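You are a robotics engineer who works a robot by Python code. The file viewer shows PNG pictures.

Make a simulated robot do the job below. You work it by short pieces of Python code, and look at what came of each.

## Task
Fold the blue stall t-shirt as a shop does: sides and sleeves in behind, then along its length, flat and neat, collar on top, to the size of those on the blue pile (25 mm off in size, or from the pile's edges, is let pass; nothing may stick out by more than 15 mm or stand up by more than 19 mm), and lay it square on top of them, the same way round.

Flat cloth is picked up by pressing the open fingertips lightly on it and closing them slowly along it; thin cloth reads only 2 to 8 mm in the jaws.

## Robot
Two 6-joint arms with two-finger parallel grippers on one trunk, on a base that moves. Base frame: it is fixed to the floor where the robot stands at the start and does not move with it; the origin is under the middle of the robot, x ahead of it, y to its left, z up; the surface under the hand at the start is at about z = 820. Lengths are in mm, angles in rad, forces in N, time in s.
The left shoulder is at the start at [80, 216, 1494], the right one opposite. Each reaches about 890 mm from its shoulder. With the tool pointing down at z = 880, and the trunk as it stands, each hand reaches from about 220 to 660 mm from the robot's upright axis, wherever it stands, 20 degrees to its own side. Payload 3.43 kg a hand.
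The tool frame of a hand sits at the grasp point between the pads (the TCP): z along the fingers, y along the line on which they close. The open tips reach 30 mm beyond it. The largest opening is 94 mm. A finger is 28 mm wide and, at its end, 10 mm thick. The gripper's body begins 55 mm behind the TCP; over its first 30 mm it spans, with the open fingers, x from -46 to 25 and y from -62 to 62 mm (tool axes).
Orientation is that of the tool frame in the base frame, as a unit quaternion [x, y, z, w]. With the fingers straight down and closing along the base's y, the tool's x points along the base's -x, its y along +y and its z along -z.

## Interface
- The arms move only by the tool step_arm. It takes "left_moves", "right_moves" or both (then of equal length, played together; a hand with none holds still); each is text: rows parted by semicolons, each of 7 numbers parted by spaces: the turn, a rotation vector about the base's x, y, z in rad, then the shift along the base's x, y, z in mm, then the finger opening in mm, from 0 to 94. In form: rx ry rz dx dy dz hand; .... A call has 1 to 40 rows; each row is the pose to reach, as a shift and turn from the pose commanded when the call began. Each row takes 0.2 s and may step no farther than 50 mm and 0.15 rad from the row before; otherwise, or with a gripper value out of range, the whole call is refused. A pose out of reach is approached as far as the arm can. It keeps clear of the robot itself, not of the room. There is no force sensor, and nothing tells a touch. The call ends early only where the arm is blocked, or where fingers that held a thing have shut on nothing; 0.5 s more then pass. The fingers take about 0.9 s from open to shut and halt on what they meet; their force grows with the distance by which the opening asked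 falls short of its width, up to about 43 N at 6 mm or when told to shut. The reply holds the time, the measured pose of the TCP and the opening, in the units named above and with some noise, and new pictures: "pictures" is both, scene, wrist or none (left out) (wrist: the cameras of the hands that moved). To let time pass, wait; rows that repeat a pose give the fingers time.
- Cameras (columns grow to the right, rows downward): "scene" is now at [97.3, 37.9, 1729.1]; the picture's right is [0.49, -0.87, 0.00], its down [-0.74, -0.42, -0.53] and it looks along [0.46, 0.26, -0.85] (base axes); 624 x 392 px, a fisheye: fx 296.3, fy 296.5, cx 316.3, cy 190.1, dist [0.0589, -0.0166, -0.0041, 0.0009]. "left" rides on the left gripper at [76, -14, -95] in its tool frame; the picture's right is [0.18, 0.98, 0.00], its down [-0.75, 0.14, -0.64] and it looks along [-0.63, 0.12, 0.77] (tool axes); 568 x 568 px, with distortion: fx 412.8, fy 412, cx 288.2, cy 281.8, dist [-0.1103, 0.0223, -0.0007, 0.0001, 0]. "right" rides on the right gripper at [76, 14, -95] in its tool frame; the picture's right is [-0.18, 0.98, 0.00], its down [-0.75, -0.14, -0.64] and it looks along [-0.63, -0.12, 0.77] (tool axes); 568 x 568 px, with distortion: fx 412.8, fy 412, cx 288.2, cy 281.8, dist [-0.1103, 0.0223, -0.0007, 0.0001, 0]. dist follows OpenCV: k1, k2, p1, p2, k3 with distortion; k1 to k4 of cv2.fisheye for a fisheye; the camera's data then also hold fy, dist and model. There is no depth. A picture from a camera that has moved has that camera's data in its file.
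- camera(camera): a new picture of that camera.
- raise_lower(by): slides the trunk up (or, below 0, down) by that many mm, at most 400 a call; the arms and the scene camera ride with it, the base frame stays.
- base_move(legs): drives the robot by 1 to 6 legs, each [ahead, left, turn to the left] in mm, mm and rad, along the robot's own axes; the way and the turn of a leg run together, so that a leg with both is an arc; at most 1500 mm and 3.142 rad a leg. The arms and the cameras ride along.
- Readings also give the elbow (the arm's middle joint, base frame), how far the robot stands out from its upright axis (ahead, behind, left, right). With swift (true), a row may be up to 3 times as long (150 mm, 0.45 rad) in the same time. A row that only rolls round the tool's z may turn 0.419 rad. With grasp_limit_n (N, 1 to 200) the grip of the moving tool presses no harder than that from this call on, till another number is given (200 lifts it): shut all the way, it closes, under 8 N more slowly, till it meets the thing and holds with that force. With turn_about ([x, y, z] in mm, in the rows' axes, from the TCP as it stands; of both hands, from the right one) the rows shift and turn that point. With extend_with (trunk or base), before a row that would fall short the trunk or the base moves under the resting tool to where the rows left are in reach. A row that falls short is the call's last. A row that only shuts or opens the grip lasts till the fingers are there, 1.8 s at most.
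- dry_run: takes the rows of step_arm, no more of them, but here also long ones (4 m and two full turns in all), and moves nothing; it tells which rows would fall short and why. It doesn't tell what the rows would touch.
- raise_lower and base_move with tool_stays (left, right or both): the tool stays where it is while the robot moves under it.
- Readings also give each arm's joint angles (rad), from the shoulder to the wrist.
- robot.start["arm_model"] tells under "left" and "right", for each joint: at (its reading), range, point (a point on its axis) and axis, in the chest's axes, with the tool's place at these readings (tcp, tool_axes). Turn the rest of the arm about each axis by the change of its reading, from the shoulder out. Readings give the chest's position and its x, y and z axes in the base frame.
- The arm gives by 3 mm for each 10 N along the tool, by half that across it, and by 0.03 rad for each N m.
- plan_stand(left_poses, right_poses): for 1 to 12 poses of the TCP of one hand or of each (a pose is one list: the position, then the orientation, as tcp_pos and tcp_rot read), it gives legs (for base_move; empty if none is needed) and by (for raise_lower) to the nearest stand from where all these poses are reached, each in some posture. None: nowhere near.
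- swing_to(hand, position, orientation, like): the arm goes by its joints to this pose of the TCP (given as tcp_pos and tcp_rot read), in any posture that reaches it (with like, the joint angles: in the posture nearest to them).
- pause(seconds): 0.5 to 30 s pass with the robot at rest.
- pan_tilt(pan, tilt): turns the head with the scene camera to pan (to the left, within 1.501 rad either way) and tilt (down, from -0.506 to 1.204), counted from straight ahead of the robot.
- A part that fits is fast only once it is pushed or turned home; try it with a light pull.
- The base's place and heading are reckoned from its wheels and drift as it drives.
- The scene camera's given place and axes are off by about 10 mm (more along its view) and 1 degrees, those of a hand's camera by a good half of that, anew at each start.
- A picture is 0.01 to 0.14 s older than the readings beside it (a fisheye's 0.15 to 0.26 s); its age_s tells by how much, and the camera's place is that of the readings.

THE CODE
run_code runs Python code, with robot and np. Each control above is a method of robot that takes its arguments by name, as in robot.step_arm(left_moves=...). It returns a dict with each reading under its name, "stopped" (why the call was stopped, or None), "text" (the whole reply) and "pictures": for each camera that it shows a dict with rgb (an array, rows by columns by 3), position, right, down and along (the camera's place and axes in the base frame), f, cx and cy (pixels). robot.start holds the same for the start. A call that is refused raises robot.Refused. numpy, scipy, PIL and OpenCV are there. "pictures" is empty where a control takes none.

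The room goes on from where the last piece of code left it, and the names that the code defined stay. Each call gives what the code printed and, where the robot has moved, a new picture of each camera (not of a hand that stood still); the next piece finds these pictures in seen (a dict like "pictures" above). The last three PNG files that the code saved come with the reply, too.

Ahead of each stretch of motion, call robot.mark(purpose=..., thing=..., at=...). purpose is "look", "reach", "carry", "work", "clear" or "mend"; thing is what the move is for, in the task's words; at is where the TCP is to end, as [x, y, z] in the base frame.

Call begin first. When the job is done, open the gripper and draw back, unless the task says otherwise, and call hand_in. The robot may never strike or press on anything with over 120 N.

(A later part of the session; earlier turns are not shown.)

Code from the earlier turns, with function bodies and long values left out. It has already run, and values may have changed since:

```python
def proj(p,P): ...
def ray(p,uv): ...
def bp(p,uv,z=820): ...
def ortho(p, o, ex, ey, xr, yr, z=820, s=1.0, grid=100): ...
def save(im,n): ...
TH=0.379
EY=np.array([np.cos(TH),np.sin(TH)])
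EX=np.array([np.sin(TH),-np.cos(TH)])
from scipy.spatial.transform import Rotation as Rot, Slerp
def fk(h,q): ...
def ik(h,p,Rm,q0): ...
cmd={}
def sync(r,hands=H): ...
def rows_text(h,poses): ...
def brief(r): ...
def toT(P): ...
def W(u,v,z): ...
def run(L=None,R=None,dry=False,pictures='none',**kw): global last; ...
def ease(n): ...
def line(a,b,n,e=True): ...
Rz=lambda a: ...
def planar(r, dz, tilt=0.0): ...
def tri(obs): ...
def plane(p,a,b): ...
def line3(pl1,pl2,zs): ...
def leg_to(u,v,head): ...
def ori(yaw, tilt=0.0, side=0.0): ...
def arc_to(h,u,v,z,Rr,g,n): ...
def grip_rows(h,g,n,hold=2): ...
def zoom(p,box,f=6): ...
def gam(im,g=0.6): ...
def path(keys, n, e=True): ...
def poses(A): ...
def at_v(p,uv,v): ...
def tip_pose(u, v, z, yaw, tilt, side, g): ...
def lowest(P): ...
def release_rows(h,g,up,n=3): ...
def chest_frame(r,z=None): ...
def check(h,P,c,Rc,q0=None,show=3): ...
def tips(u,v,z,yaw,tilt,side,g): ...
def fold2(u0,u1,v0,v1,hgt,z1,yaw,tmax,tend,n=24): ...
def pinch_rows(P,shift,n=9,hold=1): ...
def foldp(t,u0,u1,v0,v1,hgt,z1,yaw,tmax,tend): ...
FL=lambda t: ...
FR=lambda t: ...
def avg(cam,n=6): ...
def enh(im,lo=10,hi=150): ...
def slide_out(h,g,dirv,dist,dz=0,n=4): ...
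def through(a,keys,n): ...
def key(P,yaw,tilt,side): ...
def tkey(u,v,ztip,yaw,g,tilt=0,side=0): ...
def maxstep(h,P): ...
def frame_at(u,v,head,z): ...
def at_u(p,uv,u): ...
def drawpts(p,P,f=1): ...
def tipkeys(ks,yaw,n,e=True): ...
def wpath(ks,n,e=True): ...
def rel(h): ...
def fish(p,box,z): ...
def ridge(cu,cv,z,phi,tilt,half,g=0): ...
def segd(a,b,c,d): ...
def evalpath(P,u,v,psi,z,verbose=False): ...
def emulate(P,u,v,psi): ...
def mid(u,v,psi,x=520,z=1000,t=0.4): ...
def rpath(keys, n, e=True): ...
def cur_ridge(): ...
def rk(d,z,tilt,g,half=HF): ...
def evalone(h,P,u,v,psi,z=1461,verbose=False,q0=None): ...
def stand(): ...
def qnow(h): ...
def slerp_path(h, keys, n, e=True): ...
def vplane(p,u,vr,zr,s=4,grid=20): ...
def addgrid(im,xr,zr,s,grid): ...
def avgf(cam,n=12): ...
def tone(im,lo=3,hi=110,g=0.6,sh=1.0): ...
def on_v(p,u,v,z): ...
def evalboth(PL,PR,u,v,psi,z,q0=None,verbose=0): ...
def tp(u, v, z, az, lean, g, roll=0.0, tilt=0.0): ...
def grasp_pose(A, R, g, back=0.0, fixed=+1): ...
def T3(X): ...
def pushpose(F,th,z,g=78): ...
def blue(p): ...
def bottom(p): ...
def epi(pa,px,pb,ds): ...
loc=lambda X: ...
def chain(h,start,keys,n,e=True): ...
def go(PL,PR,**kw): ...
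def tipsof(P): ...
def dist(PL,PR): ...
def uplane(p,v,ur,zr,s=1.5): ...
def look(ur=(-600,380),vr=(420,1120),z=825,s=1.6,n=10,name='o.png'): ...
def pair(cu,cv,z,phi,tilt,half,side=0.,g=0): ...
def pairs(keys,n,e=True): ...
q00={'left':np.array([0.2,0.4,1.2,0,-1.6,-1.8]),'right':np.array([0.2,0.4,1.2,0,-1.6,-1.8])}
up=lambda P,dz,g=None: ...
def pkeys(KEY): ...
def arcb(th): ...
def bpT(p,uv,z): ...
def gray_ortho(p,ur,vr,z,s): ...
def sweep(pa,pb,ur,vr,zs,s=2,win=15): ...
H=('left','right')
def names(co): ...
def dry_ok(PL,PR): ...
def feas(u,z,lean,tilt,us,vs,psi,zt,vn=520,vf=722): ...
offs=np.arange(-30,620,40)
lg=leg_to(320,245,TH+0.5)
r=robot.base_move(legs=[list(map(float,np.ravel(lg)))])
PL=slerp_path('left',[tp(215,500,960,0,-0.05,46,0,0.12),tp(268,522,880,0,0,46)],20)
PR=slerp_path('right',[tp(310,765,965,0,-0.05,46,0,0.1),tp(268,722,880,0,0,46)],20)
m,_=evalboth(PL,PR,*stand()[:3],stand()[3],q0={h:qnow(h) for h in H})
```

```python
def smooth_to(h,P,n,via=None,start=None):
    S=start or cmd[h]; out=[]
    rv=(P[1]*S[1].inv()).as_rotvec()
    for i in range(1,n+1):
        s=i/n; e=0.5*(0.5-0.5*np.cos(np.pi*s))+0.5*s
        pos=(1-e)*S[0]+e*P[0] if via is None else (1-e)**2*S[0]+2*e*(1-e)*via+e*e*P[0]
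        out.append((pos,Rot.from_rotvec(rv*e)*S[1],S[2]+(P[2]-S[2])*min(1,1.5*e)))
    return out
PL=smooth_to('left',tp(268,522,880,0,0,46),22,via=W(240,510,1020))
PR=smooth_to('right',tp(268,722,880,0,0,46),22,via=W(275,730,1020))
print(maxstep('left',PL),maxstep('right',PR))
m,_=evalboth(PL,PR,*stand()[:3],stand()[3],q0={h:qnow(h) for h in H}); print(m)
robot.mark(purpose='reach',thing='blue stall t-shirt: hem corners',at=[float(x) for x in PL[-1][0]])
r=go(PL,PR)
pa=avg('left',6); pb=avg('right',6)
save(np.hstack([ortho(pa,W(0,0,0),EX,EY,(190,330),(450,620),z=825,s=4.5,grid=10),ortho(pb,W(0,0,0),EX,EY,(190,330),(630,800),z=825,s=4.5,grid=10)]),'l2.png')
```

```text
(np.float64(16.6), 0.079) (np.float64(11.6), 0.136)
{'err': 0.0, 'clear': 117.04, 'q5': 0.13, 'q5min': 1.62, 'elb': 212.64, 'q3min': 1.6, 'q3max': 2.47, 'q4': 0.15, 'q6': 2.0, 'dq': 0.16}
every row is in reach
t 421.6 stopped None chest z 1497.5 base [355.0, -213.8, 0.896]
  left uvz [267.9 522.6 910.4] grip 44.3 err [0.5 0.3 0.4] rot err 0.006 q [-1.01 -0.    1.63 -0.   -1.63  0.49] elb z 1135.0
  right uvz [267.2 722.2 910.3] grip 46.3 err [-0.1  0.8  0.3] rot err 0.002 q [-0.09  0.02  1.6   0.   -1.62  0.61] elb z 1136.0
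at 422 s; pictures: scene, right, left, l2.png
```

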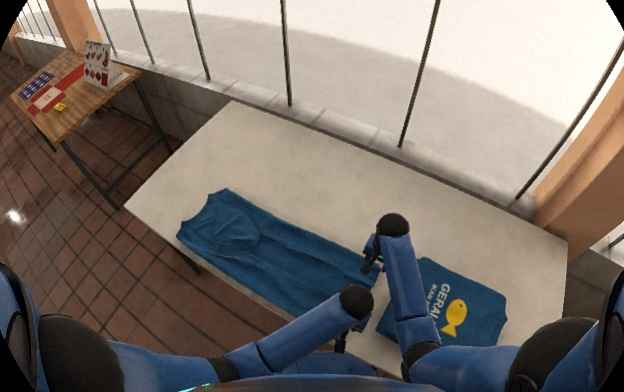

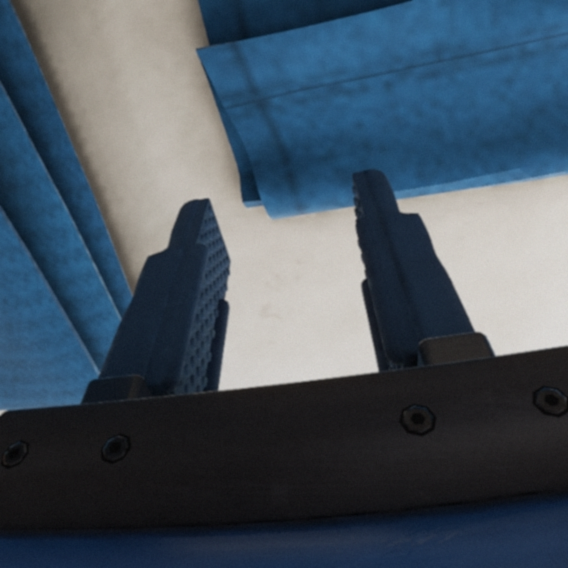

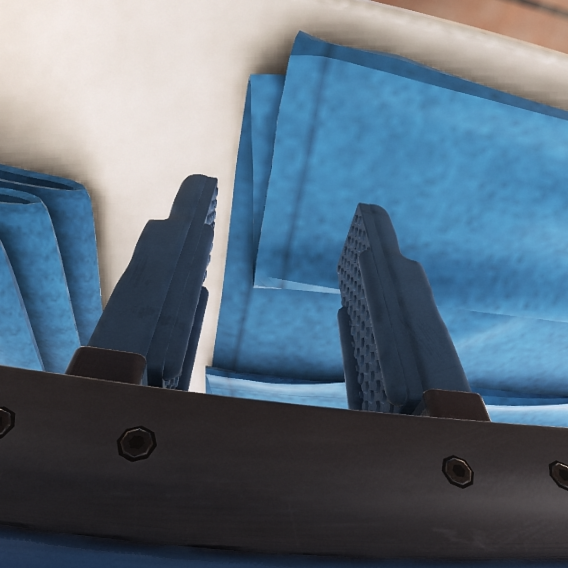

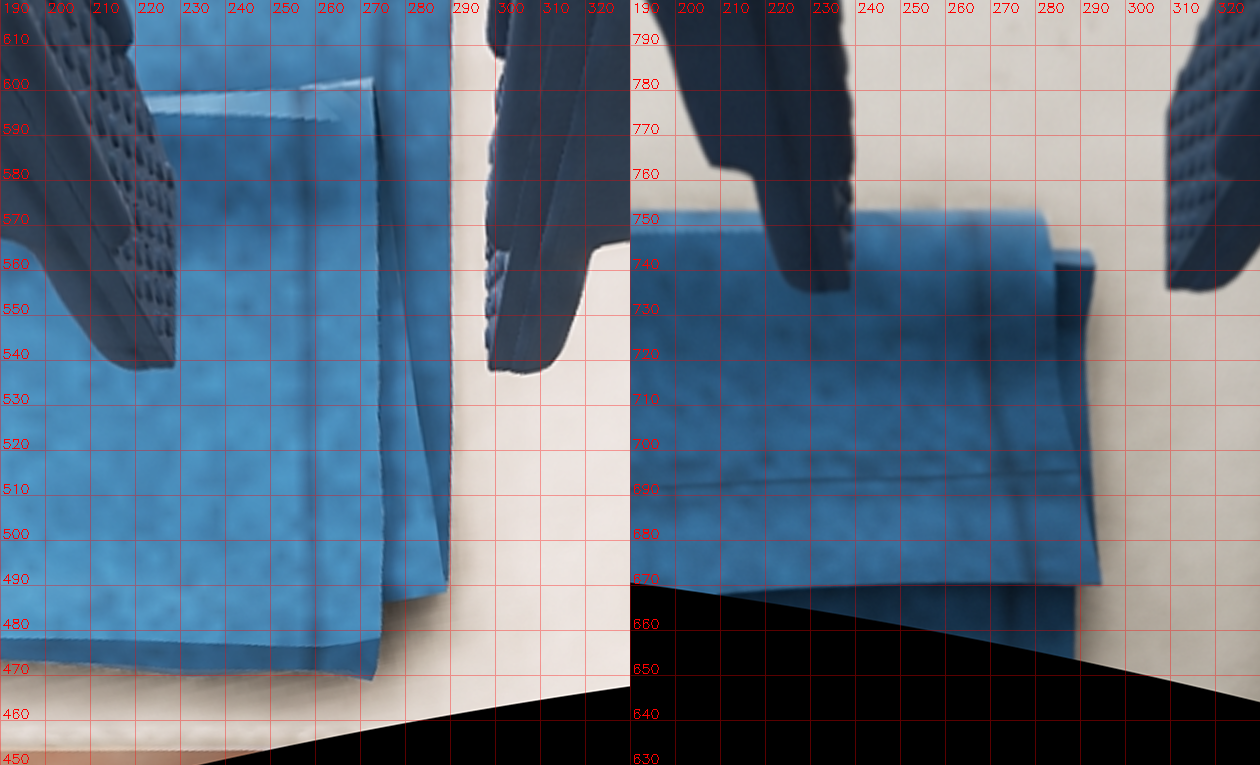

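```python
gl,gr=41,37
Ln=tp(275.5,522,821.5,0,-0.14,gl); Rn=tp(279.5,722,821.5,0,-0.15,gr)
PL=smooth_to('left',up(Ln,14),5)+[up(Ln,8),up(Ln,3),Ln,Ln]
PR=smooth_to('right',up(Rn,14),5)+[up(Rn,8),up(Rn,3),Rn,Rn]
robot.mark(purpose='reach',thing='blue stall t-shirt: hem corners',at=[float(x) for x in Ln[0]])
r=go(PL,PR)
```

```text
left hand would fall short: row 3, 4, 5, 6, 7, 8, 9 (row 3: the arm would meet the robot's body; short by 6.0 mm and 0.017 rad; no clear posture reaches the last pose from here; it does with the base -71.0 mm ahead and -71.0 to the left; it does with the tool turned by [-0.244, -0.105, 0.0] rad about the base axes; with extend_with the robot looks for a place from which the rows are in reach)
at 422 s; pictures: scene
```

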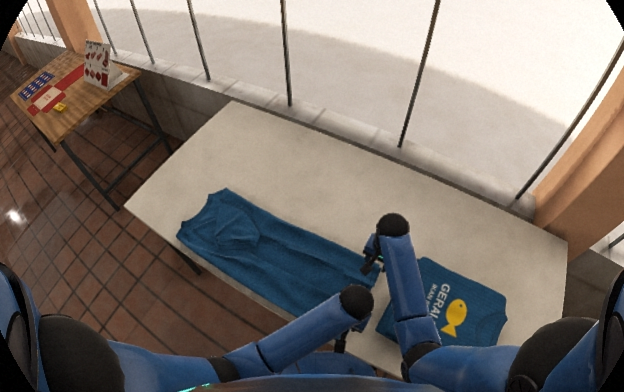

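```python
for st in [(330,250.7,.517),(330,220,.517),(345,220,.517),(330,235,.42),(330,220,.42),(345,215,.45),(360,230,.5)]:
    m,_=evalboth([Ln],[Rn],*st,1497.5,q0=q00)
    a=feas(-46,1116,-.55,.3,*st,1497.5); b=feas(-152,1010,-.2,.3,*st,1497.5)
    print(st,{k:m[k] for k in ('err','clear','elb','q3min')},a[0],a[1]['q5'],a[1]['elb'],b[0],b[1]['q3min'])
```

```text
(330, 250.7, 0.517) {'err': 0.0, 'clear': 111.37, 'elb': 193.01, 'q3min': 1.35} True 0.15 231.84 False 0.41
(330, 220, 0.517) {'err': 0.0, 'clear': 105.87, 'elb': 184.72, 'q3min': 1.25} True 0.14 229.39 False 0.23
(345, 220, 0.517) {'err': 0.0, 'clear': 111.66, 'elb': 190.02, 'q3min': 1.28} True 0.17 230.03 False 0.23
(330, 235, 0.42) {'err': 0.0, 'clear': 112.14, 'elb': 199.24, 'q3min': 1.34} True 0.15 230.54 False 0.23
(330, 220, 0.42) {'err': 0.0, 'clear': 109.96, 'elb': 195.54, 'q3min': 1.29} True 0.14 229.83 False 0.23
(345, 215, 0.45) {'err': 0.0, 'clear': 113.68, 'elb': 196.33, 'q3min': 1.27} True 0.16 230.0 False 0.23
(360, 230, 0.5) {'err': 0.0, 'clear': 119.73, 'elb': 199.36, 'q3min': 1.33} True 0.19 229.98 False 0.23
at 422 s; pictures: none, as the robot has not moved
```

```python
for st in [(330,250.7,.517,1450),(330,250.7,.517,1420),(330,250.7,.40,1497.5),(330,250.7,.33,1497.5),(330,250.7,.25,1497.5),(350,250.7,.40,1497.5),(370,250.7,.517,1497.5),(310,250.7,.25,1497.5)]:
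    m,_=evalboth([Ln],[Rn],*st,q0=q00)
    a=feas(-42,1116,-.55,.3,*st); b=feas(-148,1010,-.3,.35,*st)
    print(st,{k:m[k] for k in ('err','clear','elb','q3min')},a[0],a[1]['q5'],a[1]['elb'],a[1]['clear'],b[0],b[1]['q3min'],b[1]['clear'])
```

```text
(330, 250.7, 0.517, 1450) {'err': 0.0, 'clear': 103.9, 'elb': 197.78, 'q3min': 1.53} False -0.0 229.31 177.2 True 0.94 183.55
(330, 250.7, 0.517, 1420) {'err': 0.0, 'clear': 102.46, 'elb': 198.81, 'q3min': 1.63} False -0.0 229.49 183.05 True 1.02 182.45
(330, 250.7, 0.4, 1497.5) {'err': 0.0, 'clear': 115.5, 'elb': 206.53, 'q3min': 1.37} True 0.15 232.93 174.52 False 0.38 187.08
(330, 250.7, 0.33, 1497.5) {'err': 0.0, 'clear': 117.38, 'elb': 214.35, 'q3min': 1.32} True 0.16 231.59 173.58 False 0.23 187.6
(330, 250.7, 0.25, 1497.5) {'err': 0.0, 'clear': 119.15, 'elb': 223.01, 'q3min': 1.25} True 0.18 227.85 171.97 False 0.23 186.74
(350, 250.7, 0.4, 1497.5) {'err': 0.0, 'clear': 122.76, 'elb': 213.88, 'q3min': 1.34} True 0.19 228.4 176.02 False 0.23 188.46
(370, 250.7, 0.517, 1497.5) {'err': 0.0, 'clear': 126.16, 'elb': 207.63, 'q3min': 1.39} True 0.2 229.12 178.75 False 0.23 189.45
(310, 250.7, 0.25, 1497.5) {'err': 0.0, 'clear': 111.83, 'elb': 215.35, 'q3min': 1.29} False 0.14 237.28 169.78 False 0.23 186.3
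at 422 s; pictures: none, as the robot has not moved
```

```python
robot.mark(purpose='reach',thing='blue stall t-shirt: hem corners',at=[float(x) for x in Ln[0]])
r=robot.base_move(legs=[[0,0,-0.16]],tool_stays='both'); sync(r); last=r
brief(r); print(stand())
pa=avg('left',6); pb=avg('right',6)
save(np.hstack([ortho(pa,W(0,0,0),EX,EY,(190,330),(450,620),z=825,s=4.5,grid=10),ortho(pb,W(0,0,0),EX,EY,(190,330),(630,800),z=825,s=4.5,grid=10)]),'l2.png')
```

```text
t 423.4 stopped None chest z 1497.5 base [352.3, -214.4, 0.737]
  left uvz [268.2 522.  909.8] grip 44.3 err [0. 0. 0.] rot err 0.000 q [-0.91 -0.09  1.72  0.   -1.63  0.55] elb z 1133.0
  right uvz [268.2 722.  910.1] grip 46.3 err [0. 0. 0.] rot err 0.000 q [-0.27  0.13  1.48  0.   -1.6   0.63] elb z 1143.0
(np.float64(329.5331711901241), np.float64(247.9728595741485), 0.358, 1497.5)
at 423 s; pictures: scene, l2.png
```

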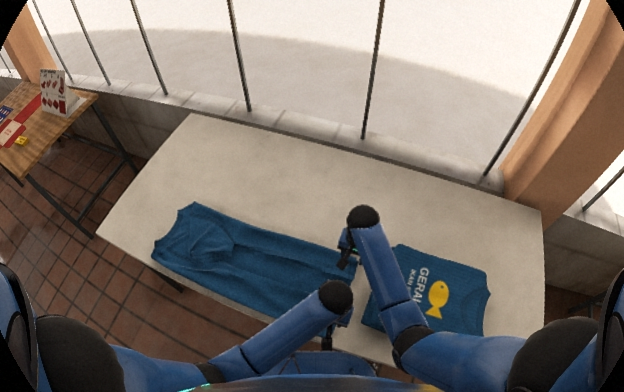

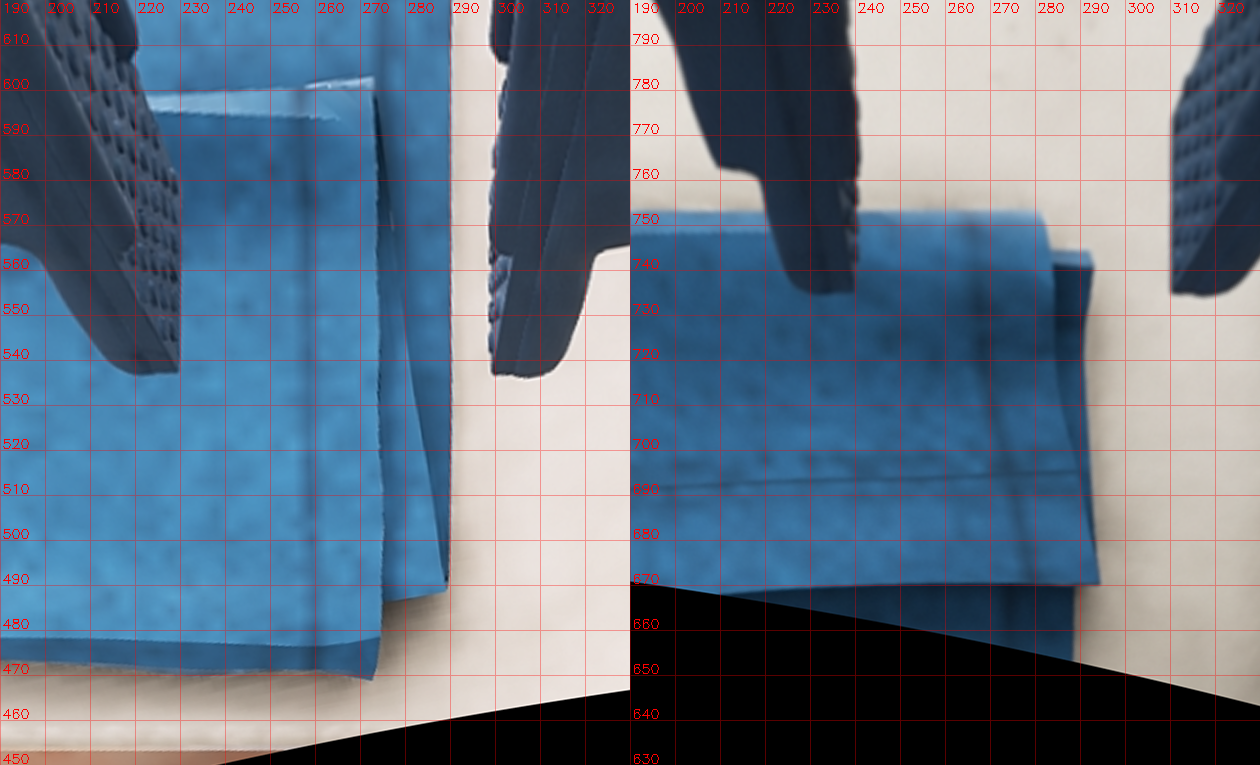

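```python
PL=smooth_to('left',up(Ln,14),5)+[up(Ln,8),up(Ln,3),Ln,Ln]
PR=smooth_to('right',up(Rn,14),5)+[up(Rn,8),up(Rn,3),Rn,Rn]
robot.mark(purpose='reach',thing='blue stall t-shirt: hem corners',at=[float(x) for x in Ln[0]])
r=go(PL,PR)
pa=avg('left',4); pb=avg('right',4)
save(np.hstack([zoom(pa,(100,30,480,330),2),zoom(pb,(100,30,480,330),2)]),'l2.png')
```

```text
every row is in reach
t 425.2 stopped None chest z 1497.7 base [352.2, -214.4, 0.737]
  left uvz [279.6 521.6 853.7] grip 41.0 err [-0.4 -0.1  2.5] rot err 0.001 q [-1.   -0.    1.44 -0.11 -1.52  0.66] elb z 1135.0
  right uvz [283.6 722.1 853.9] grip 37.3 err [-0.   0.4  2.7] rot err 0.003 q [-0.17  0.08  1.34  0.13 -1.35  0.5 ] elb z 1140.0
at 425 s; pictures: scene, right, left, l2.png
```

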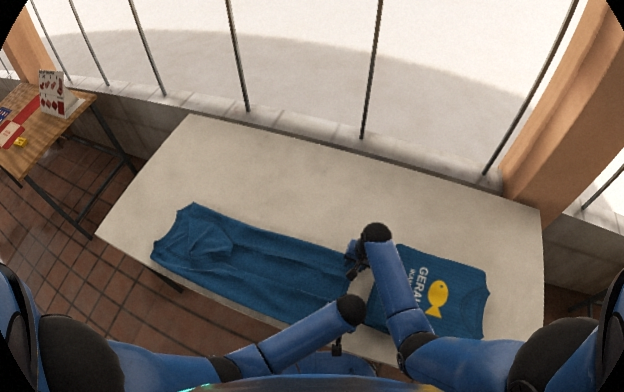

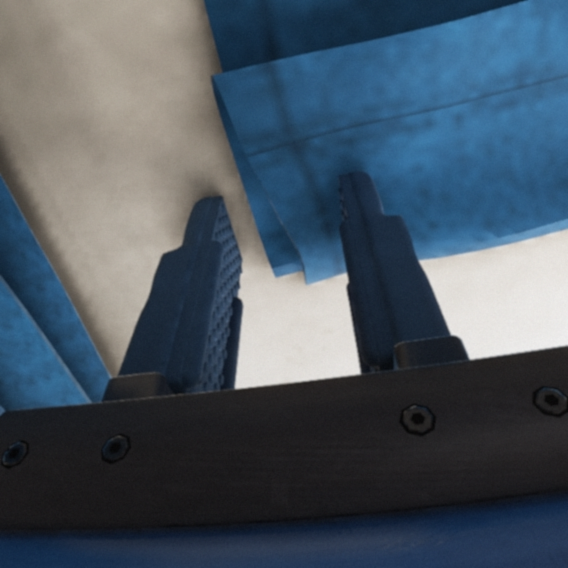

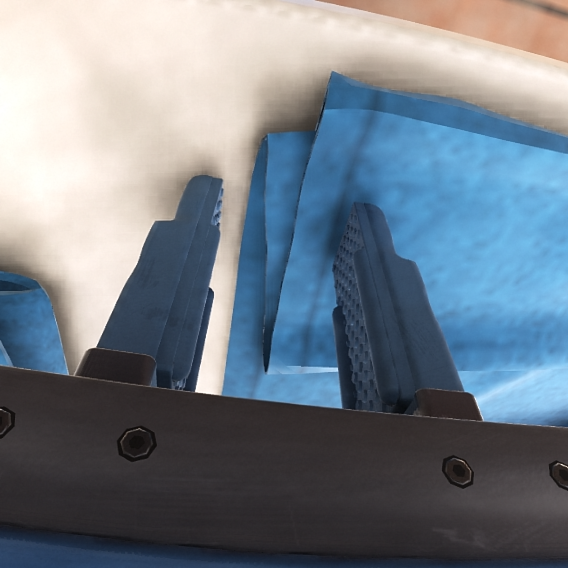

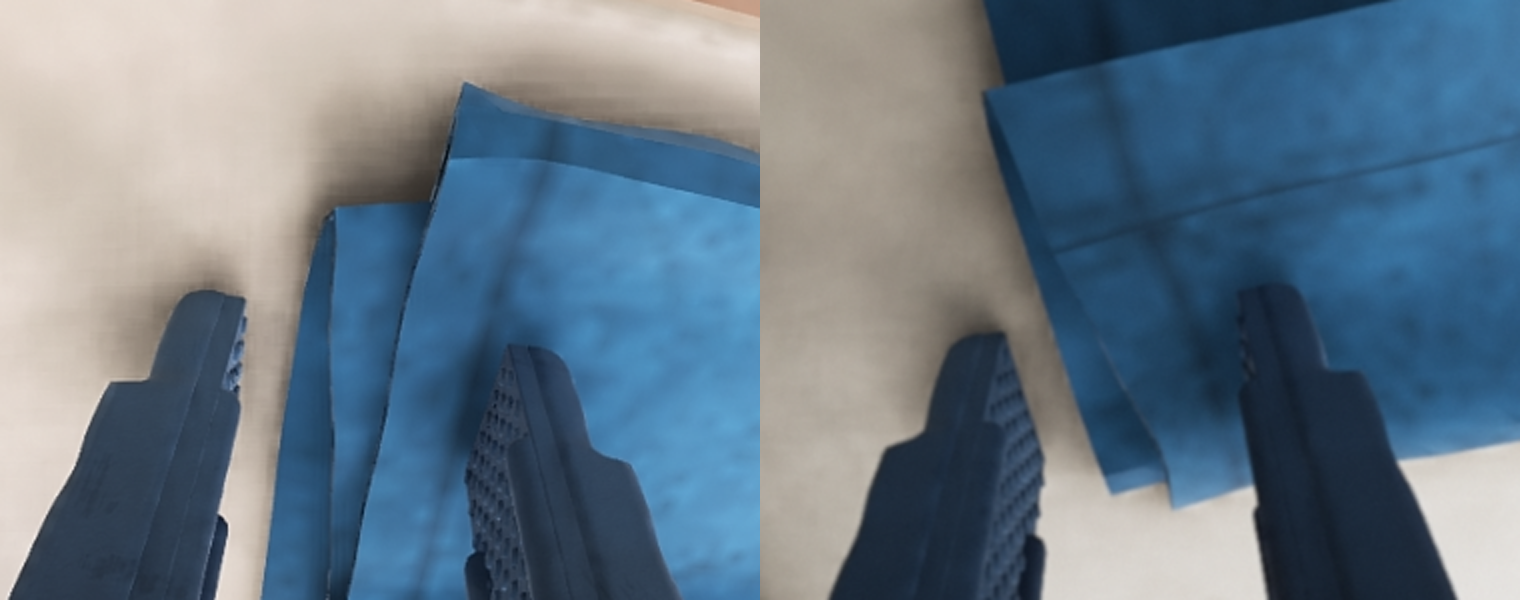

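```python
PL=[];PR=[]
for i,f in enumerate((.85,.7,.55,.4,.2,0,0,0,0)):
    dz=-1.2*(1-f)
    PL.append(up(Ln,dz,round(gl*f))); PR.append(up(Rn,dz,round(gr*f)))
r=go(PL,PR)
pa=avg('left',4); pb=avg('right',4)
save(np.hstack([zoom(pa,(150,60,430,330),2.7) if False else zoom(pa,(170,80,420,330),3),zoom(pb,(170,80,420,330),3)]),'l2.png')
```

```text
every row is in reach
t 432.9 stopped stopped in row 5 (right hand): the held thing left the tool; the commanded pose is now the measured one chest z 1497.3 base [352.2, -214.4, 0.737]
  left uvz [280.1 523.6 853.6] grip 6.7 err [1.7 0.2 3.6] rot err 0.003 q [-1.01  0.    1.44 -0.12 -1.52  0.66] elb z 1135.0
  right uvz [282.8 722.6 853.8] grip 6.1 err [0.2 1.3 3.8] rot err 0.013 q [-0.17  0.08  1.35  0.14 -1.34  0.5 ] elb z 1139.0
t: 432.9
left_tcp_pos: [590.1, -66.5, 853.6]
left_tcp_rot: [-0.188, 0.98, 0.07, -0.013]
left_grip_width: 6.7
left_joint angles: [-1.009, 0.0, 0.0, 1.44, -0.115, -1.525, 0.661]
left_elbow: [302.0, -11.0, 1135.0]
right_tcp_pos: [776.0, 4.6, 853.8]
right_tcp_rot: [-0.188, 0.979, 0.079, -0.011]
right_grip_width: 6.1
right_joint angles: [-0.169, 0.077, 0.0, 1.347, 0.138, -1.34, 0.501]
right_elbow: [596.0, -269.0, 1139.0]
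left joints allow a turn about the tool's z of: [3.665, -2.269]
right joints allow a turn about the tool's z of: [2.443, -3.491]
trunk travel left (down, up): [-829.0, 11.0]
robot x, y, heading: [352.2, -214.4, 0.737]
stands out: [510.0, 380.0, 330.0, 340.0]
chest position: [352.0, -214.3, 1497.3]
chest axes: [[0.7404, 0.6722, 0.0], [-0.6722, 0.7404, -0.0001], [-0.0001, 0.0, 1.0]]
head pan, tilt: [-0.002, 0.948]
stopped in row 5 (right hand): the held thing left the tool; the commanded pose is now the measured one
at 433 s; pictures: scene, right, left, l2.png
```

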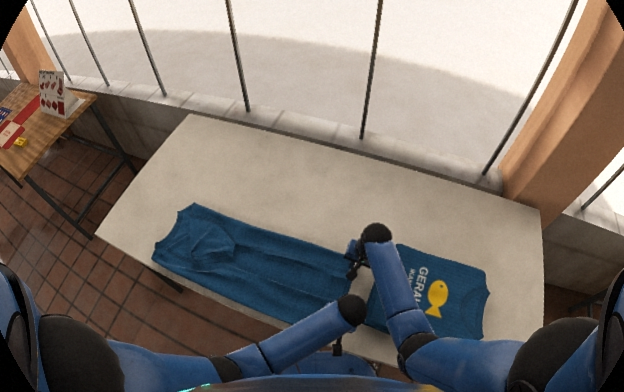

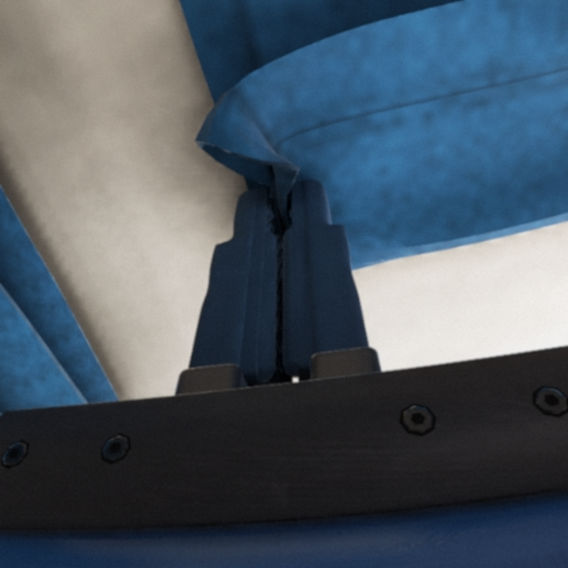

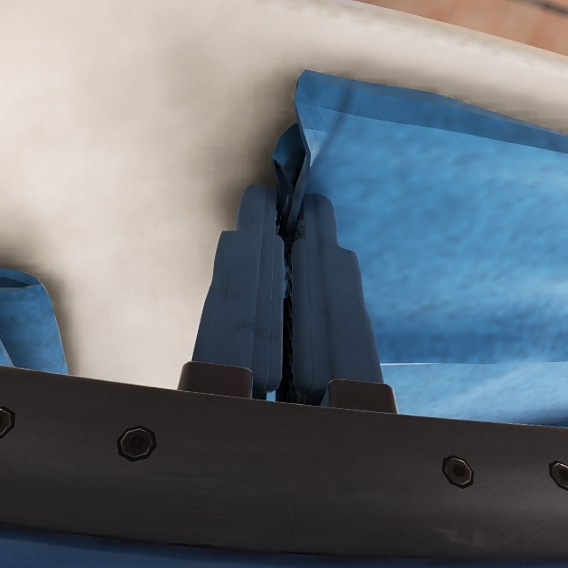

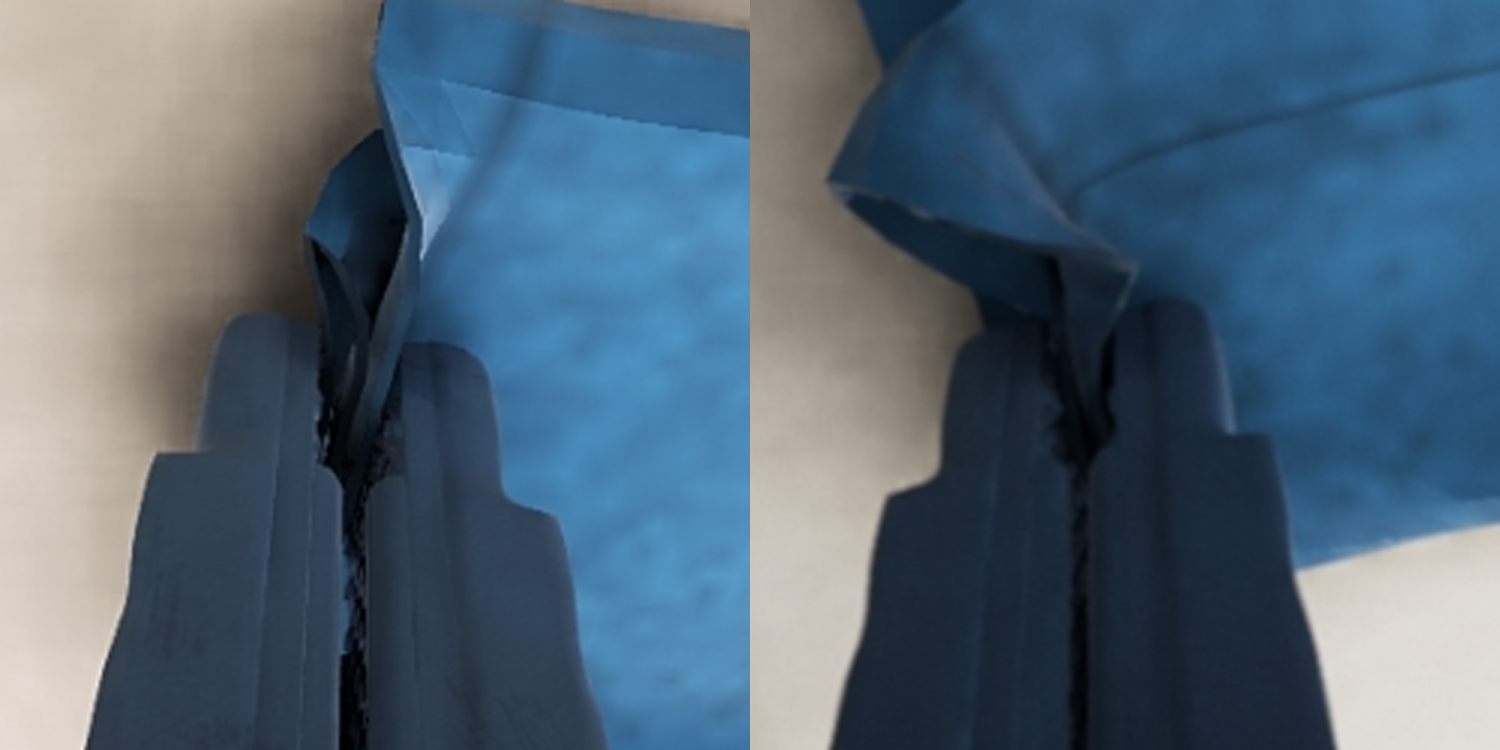

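```python
sync(last)
L0=up(cmd['left'],0,0); R0=up(cmd['right'],0,0)
print(T3(tipsof(L0)),T3(tipsof(R0)))
PL=[L0,L0]+smooth_to('left',tp(238,521,868,0,-0.08,0,0,0.02),6,start=L0)
PR=[R0,R0]+smooth_to('right',tp(241,723,868,0,-0.08,0,0,0.02),6,start=R0)
robot.mark(purpose='work',thing='blue stall t-shirt: fold the hem up to the shoulders',at=[float(x) for x in PL[-1][0]])
r=go(PL,PR)
pa=avg('left',4); pb=avg('right',4)
save(np.hstack([zoom(pa,(120,0,450,330),2),zoom(pb,(120,0,450,330),2)]),'l2.png')
p=look((-460,400),(420,850),824,1.6,n=10)
```

```text
[275.9 523.6 823.9] [278.1 722.9 824.2]
every row is in reach
t 435.4 stopped None chest z 1497.5 base [352.3, -214.4, 0.737]
  left uvz [240.3 519.5 896.7] grip 3.2 err [-0.9 -0.2 -1.2] rot err 0.004 q [-0.89 -0.12  1.71 -0.08 -1.61  0.53] elb z 1133.0
  right uvz [243.5 722.6 897.4] grip 2.5 err [ 0.2 -0.1 -0.5] rot err 0.003 q [-0.29  0.13  1.42  0.05 -1.49  0.65] elb z 1143.0
at 435 s; pictures: scene, right, left, l2.png, o.png
```

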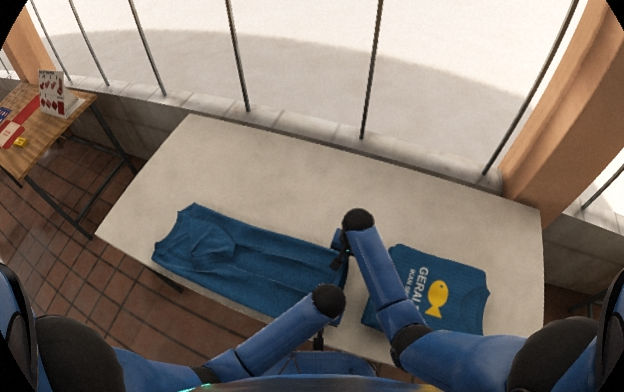

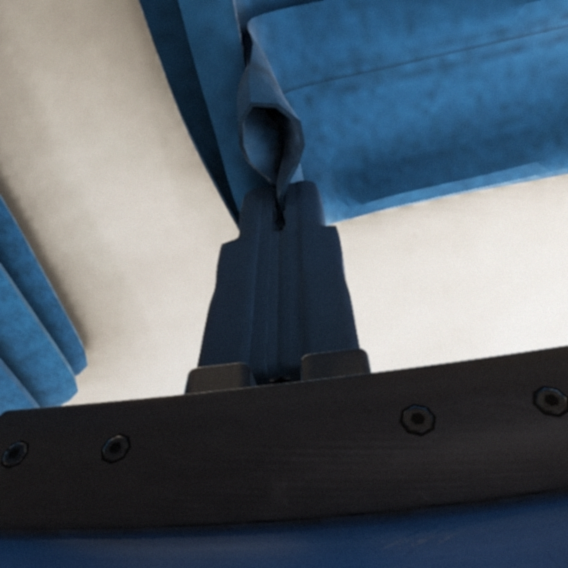

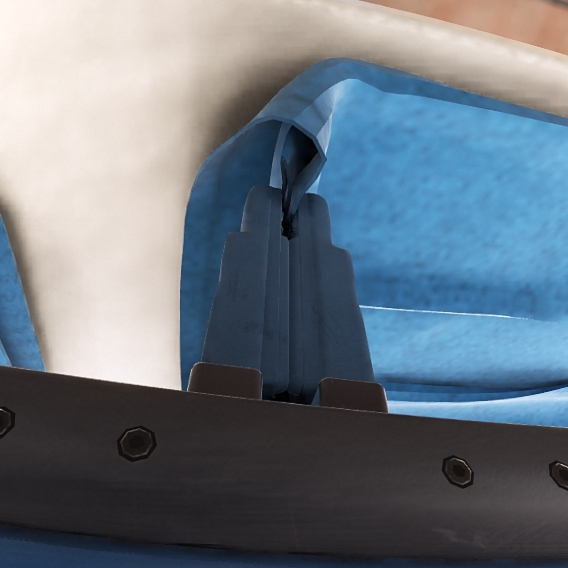

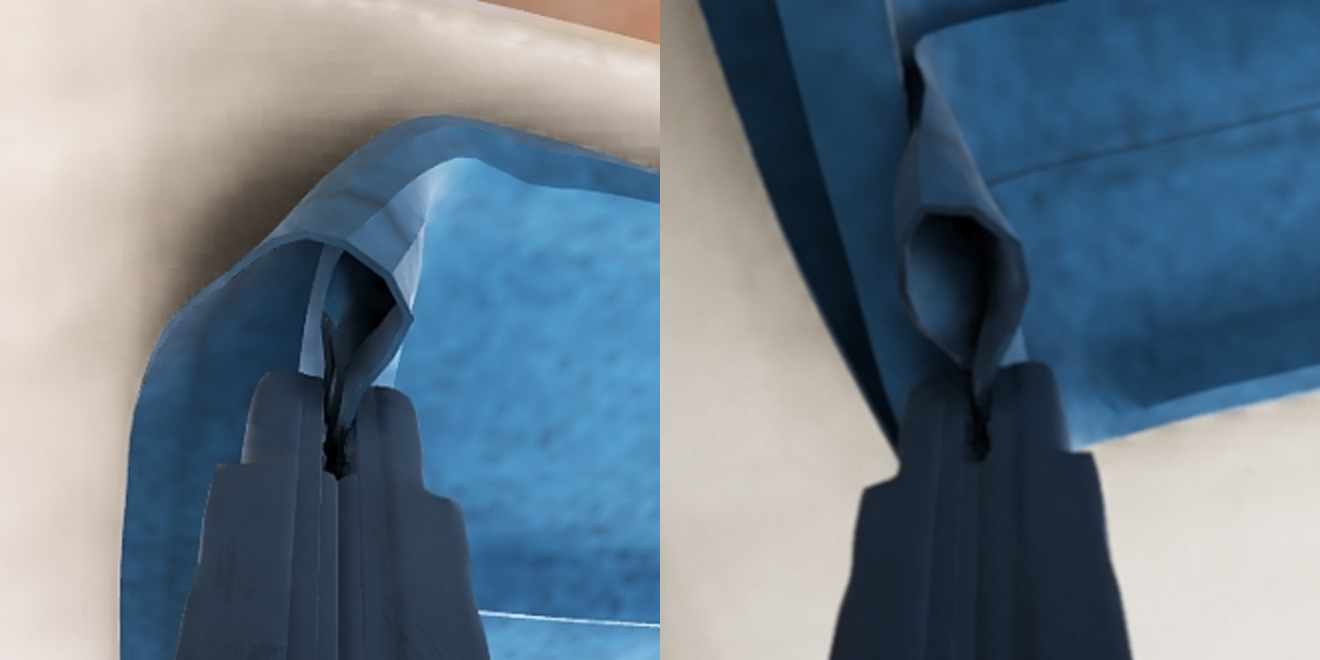

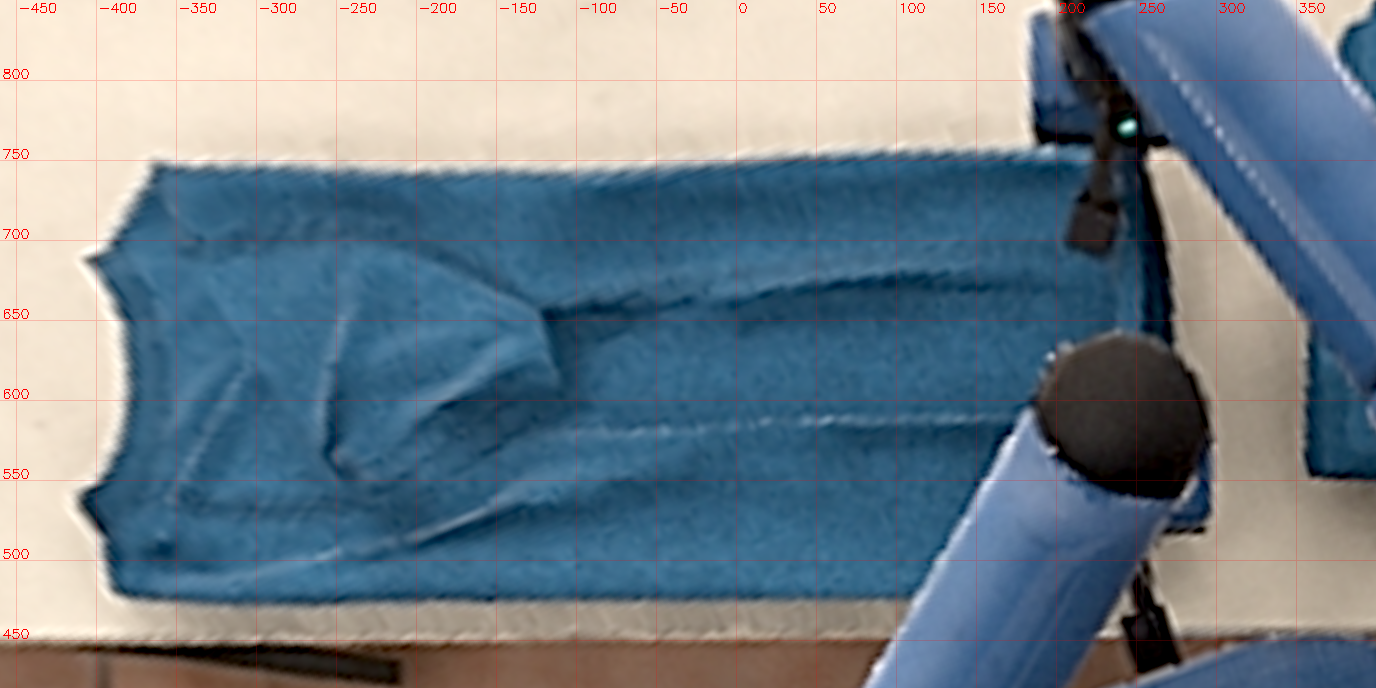

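```python
L1=tp(274,523,828,0,-0.14,0); R1=tp(277,723,828,0,-0.15,0)
PL=smooth_to('left',L1,6)+[up(L1,0,22)]; PR=smooth_to('right',R1,6)+[up(R1,0,22)]
PL+=smooth_to('left',tp(262,520,872,0,0,30),7,via=W(290,523,895),start=PL[-1]); PR+=smooth_to('right',tp(268,720,872,0,0,30),7,via=W(293,723,895),start=PR[-1])
robot.mark(purpose='mend',thing='blue stall t-shirt: set the hem down to grip all its layers',at=[float(x) for x in PL[-1][0]])
r=go(PL,PR)
pa=avg('left',6); pb=avg('right',6)
save(np.hstack([ortho(pa,W(0,0,0),EX,EY,(190,330),(450,620),z=825,s=4.5,grid=10),ortho(pb,W(0,0,0),EX,EY,(190,330),(630,800),z=825,s=4.5,grid=10)]),'l2.png')
```

```text
every row is in reach
t 443.5 stopped None chest z 1497.4 base [352.3, -214.4, 0.737]
  left uvz [261.2 519.4 901.2] grip 29.3 err [-0.8  0.5 -0.8] rot err 0.004 q [-0.9  -0.11  1.71 -0.   -1.6   0.54] elb z 1133.0
  right uvz [268.  719.8 901.6] grip 29.5 err [-0.2 -0.1 -0.4] rot err 0.005 q [-0.27  0.12  1.45 -0.   -1.58  0.64] elb z 1142.0
at 444 s; pictures: scene, right, left, l2.png
```

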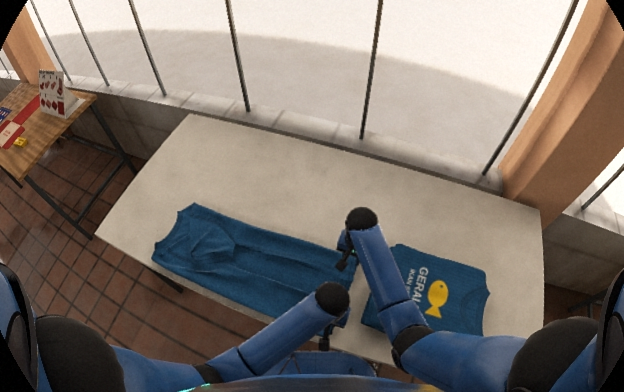

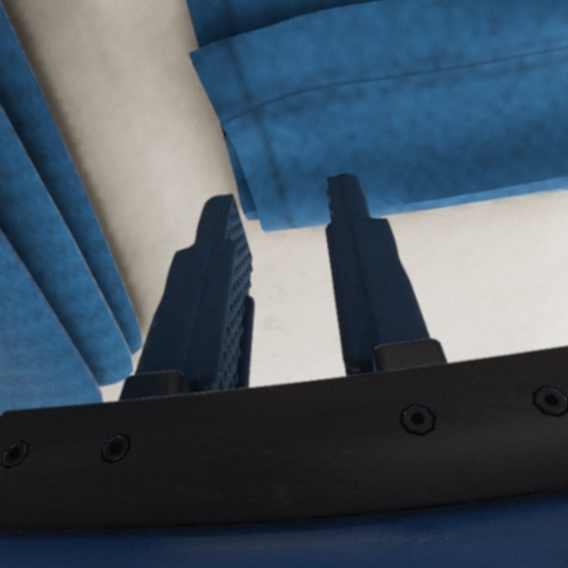

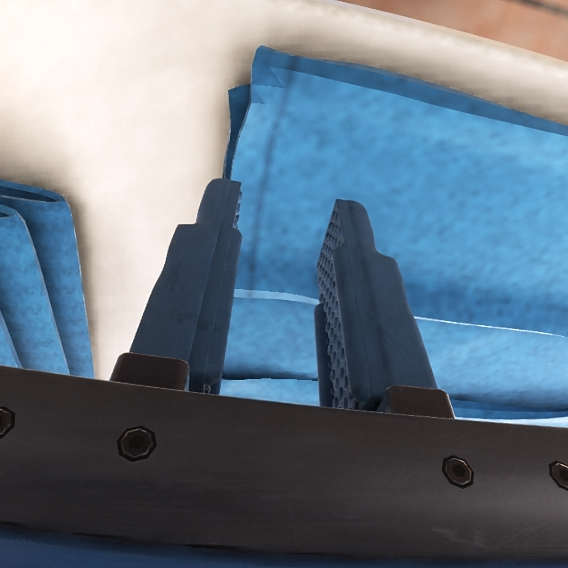

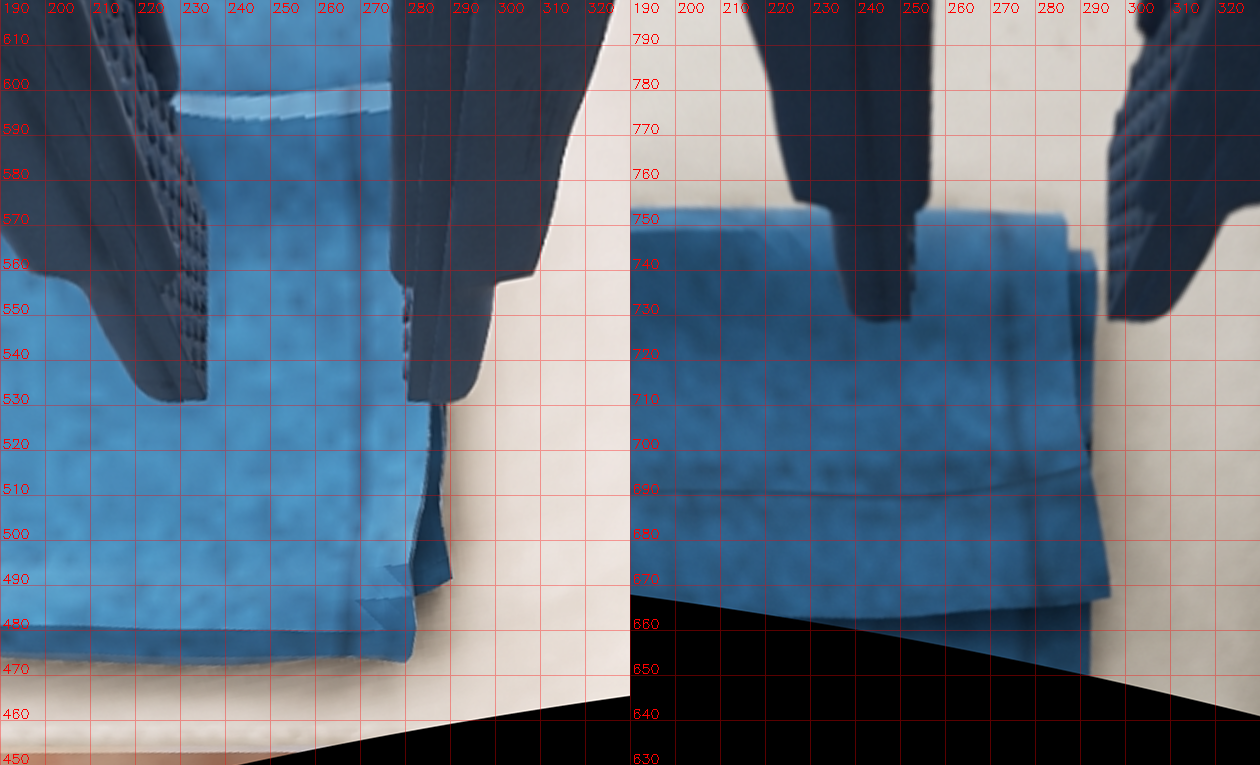

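```python
Ln=tp(260.5,516,822,0,0,30); Rn=tp(264.5,720,822,0,0,30)
PL=smooth_to('left',up(Ln,10),5)+[up(Ln,4),Ln,Ln,up(Ln,0,0)]
PR=smooth_to('right',up(Rn,10),5)+[up(Rn,4),Rn,Rn,up(Rn,0,0)]
robot.mark(purpose='reach',thing='blue stall t-shirt: hem corners',at=[float(x) for x in Ln[0]])
r=go(PL,PR)
if r is not None and r['stopped'] is None:
    PL=smooth_to('left',tp(222,515,868,0,-0.05,0,0,0.02),6); PR=smooth_to('right',tp(226,721,868,0,-0.05,0,0,0.02),6)
    robot.mark(purpose='work',thing='blue stall t-shirt: fold the hem up to the shoulders',at=[float(x) for x in PL[-1][0]])
    r=go(PL,PR)
pa=avg('left',4); pb=avg('right',4)
save(np.hstack([zoom(pa,(120,0,450,330),2),zoom(pb,(120,0,450,330),2)]),'l2.png')
```

```text
every row is in reach
t 450.4 stopped None chest z 1497.5 base [352.3, -214.4, 0.737]
  left uvz [261.9 515.8 854.3] grip 2.9 err [ 0.3 -1.4  2.3] rot err 0.008 q [-0.9  -0.1   1.55 -0.   -1.44  0.55] elb z 1133.0
  right uvz [264.1 720.3 854.7] grip 2.0 err [0.1 0.5 2.7] rot err 0.006 q [-0.28  0.16  1.26 -0.   -1.41  0.64] elb z 1146.0
every row is in reach
t 452.1 stopped None chest z 1497.5 base [352.3, -214.4, 0.737]
  left uvz [223.3 513.3 897.6] grip 2.3 err [-1.1 -0.2 -0.4] rot err 0.007 q [-0.83 -0.17  1.76 -0.05 -1.59  0.47] elb z 1134.0
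  right uvz [227.3 720.3 897.7] grip 0.0 err [-0.2  0.1 -0.3] rot err 0.007 q [-0.34  0.17  1.38  0.02 -1.51  0.7 ] elb z 1147.0
at 452 s; pictures: scene, right, left, l2.png
```

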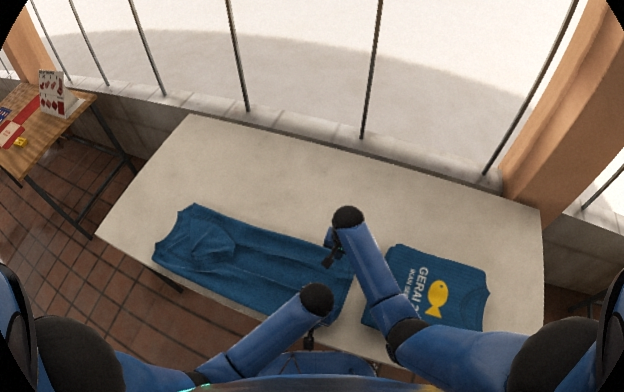

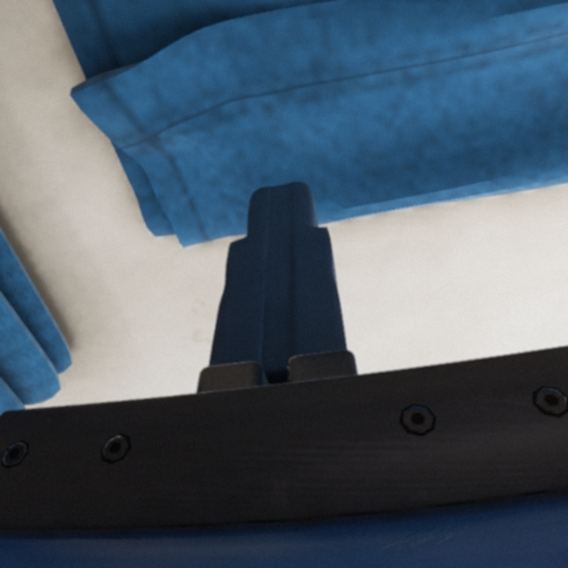

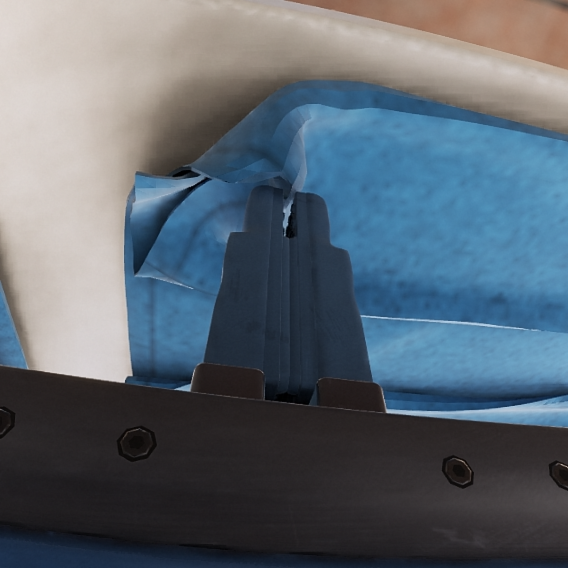

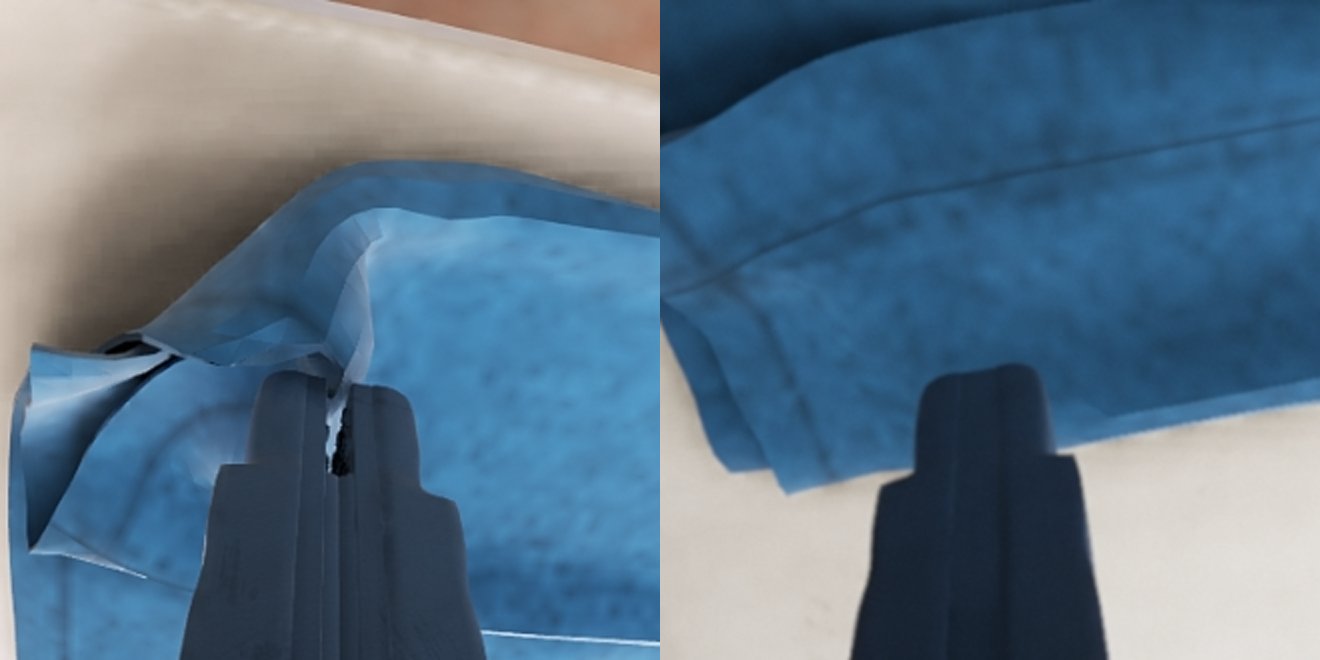

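```python
L1=tp(260,516,829,0,-0.05,0)
PL=smooth_to('left',L1,6)+[up(L1,0,26)]
PL+=smooth_to('left',tp(252,518,868,0,0,44),5,start=PL[-1])
Rw=tp(258,720,868,0,0,44)
PR=smooth_to('right',Rw,6); PR=PR+[Rw]*(len(PL)-len(PR))
robot.mark(purpose='mend',thing='blue stall t-shirt: set the hem corner down to grip anew',at=[float(x) for x in PL[-1][0]])
r=go(PL,PR)
pa=avg('left',6); pb=avg('right',6)
save(np.hstack([ortho(pa,W(0,0,0),EX,EY,(190,330),(450,620),z=825,s=4.5,grid=10),ortho(pb,W(0,0,0),EX,EY,(190,330),(630,800),z=825,s=4.5,grid=10)]),'l2.png')
```

```text
every row is in reach
t 459.9 stopped None chest z 1497.5 base [352.3, -214.4, 0.737]
  left uvz [251.4 516.9 897.2] grip 42.8 err [-1.3  0.2 -0.8] rot err 0.005 q [-0.87 -0.13  1.72 -0.   -1.59  0.52] elb z 1133.0
  right uvz [258.1 719.6 897.4] grip 44.3 err [-0.4 -0.3 -0.6] rot err 0.001 q [-0.29  0.14  1.42  0.   -1.56  0.65] elb z 1144.0
at 460 s; pictures: scene, right, left, l2.png
```

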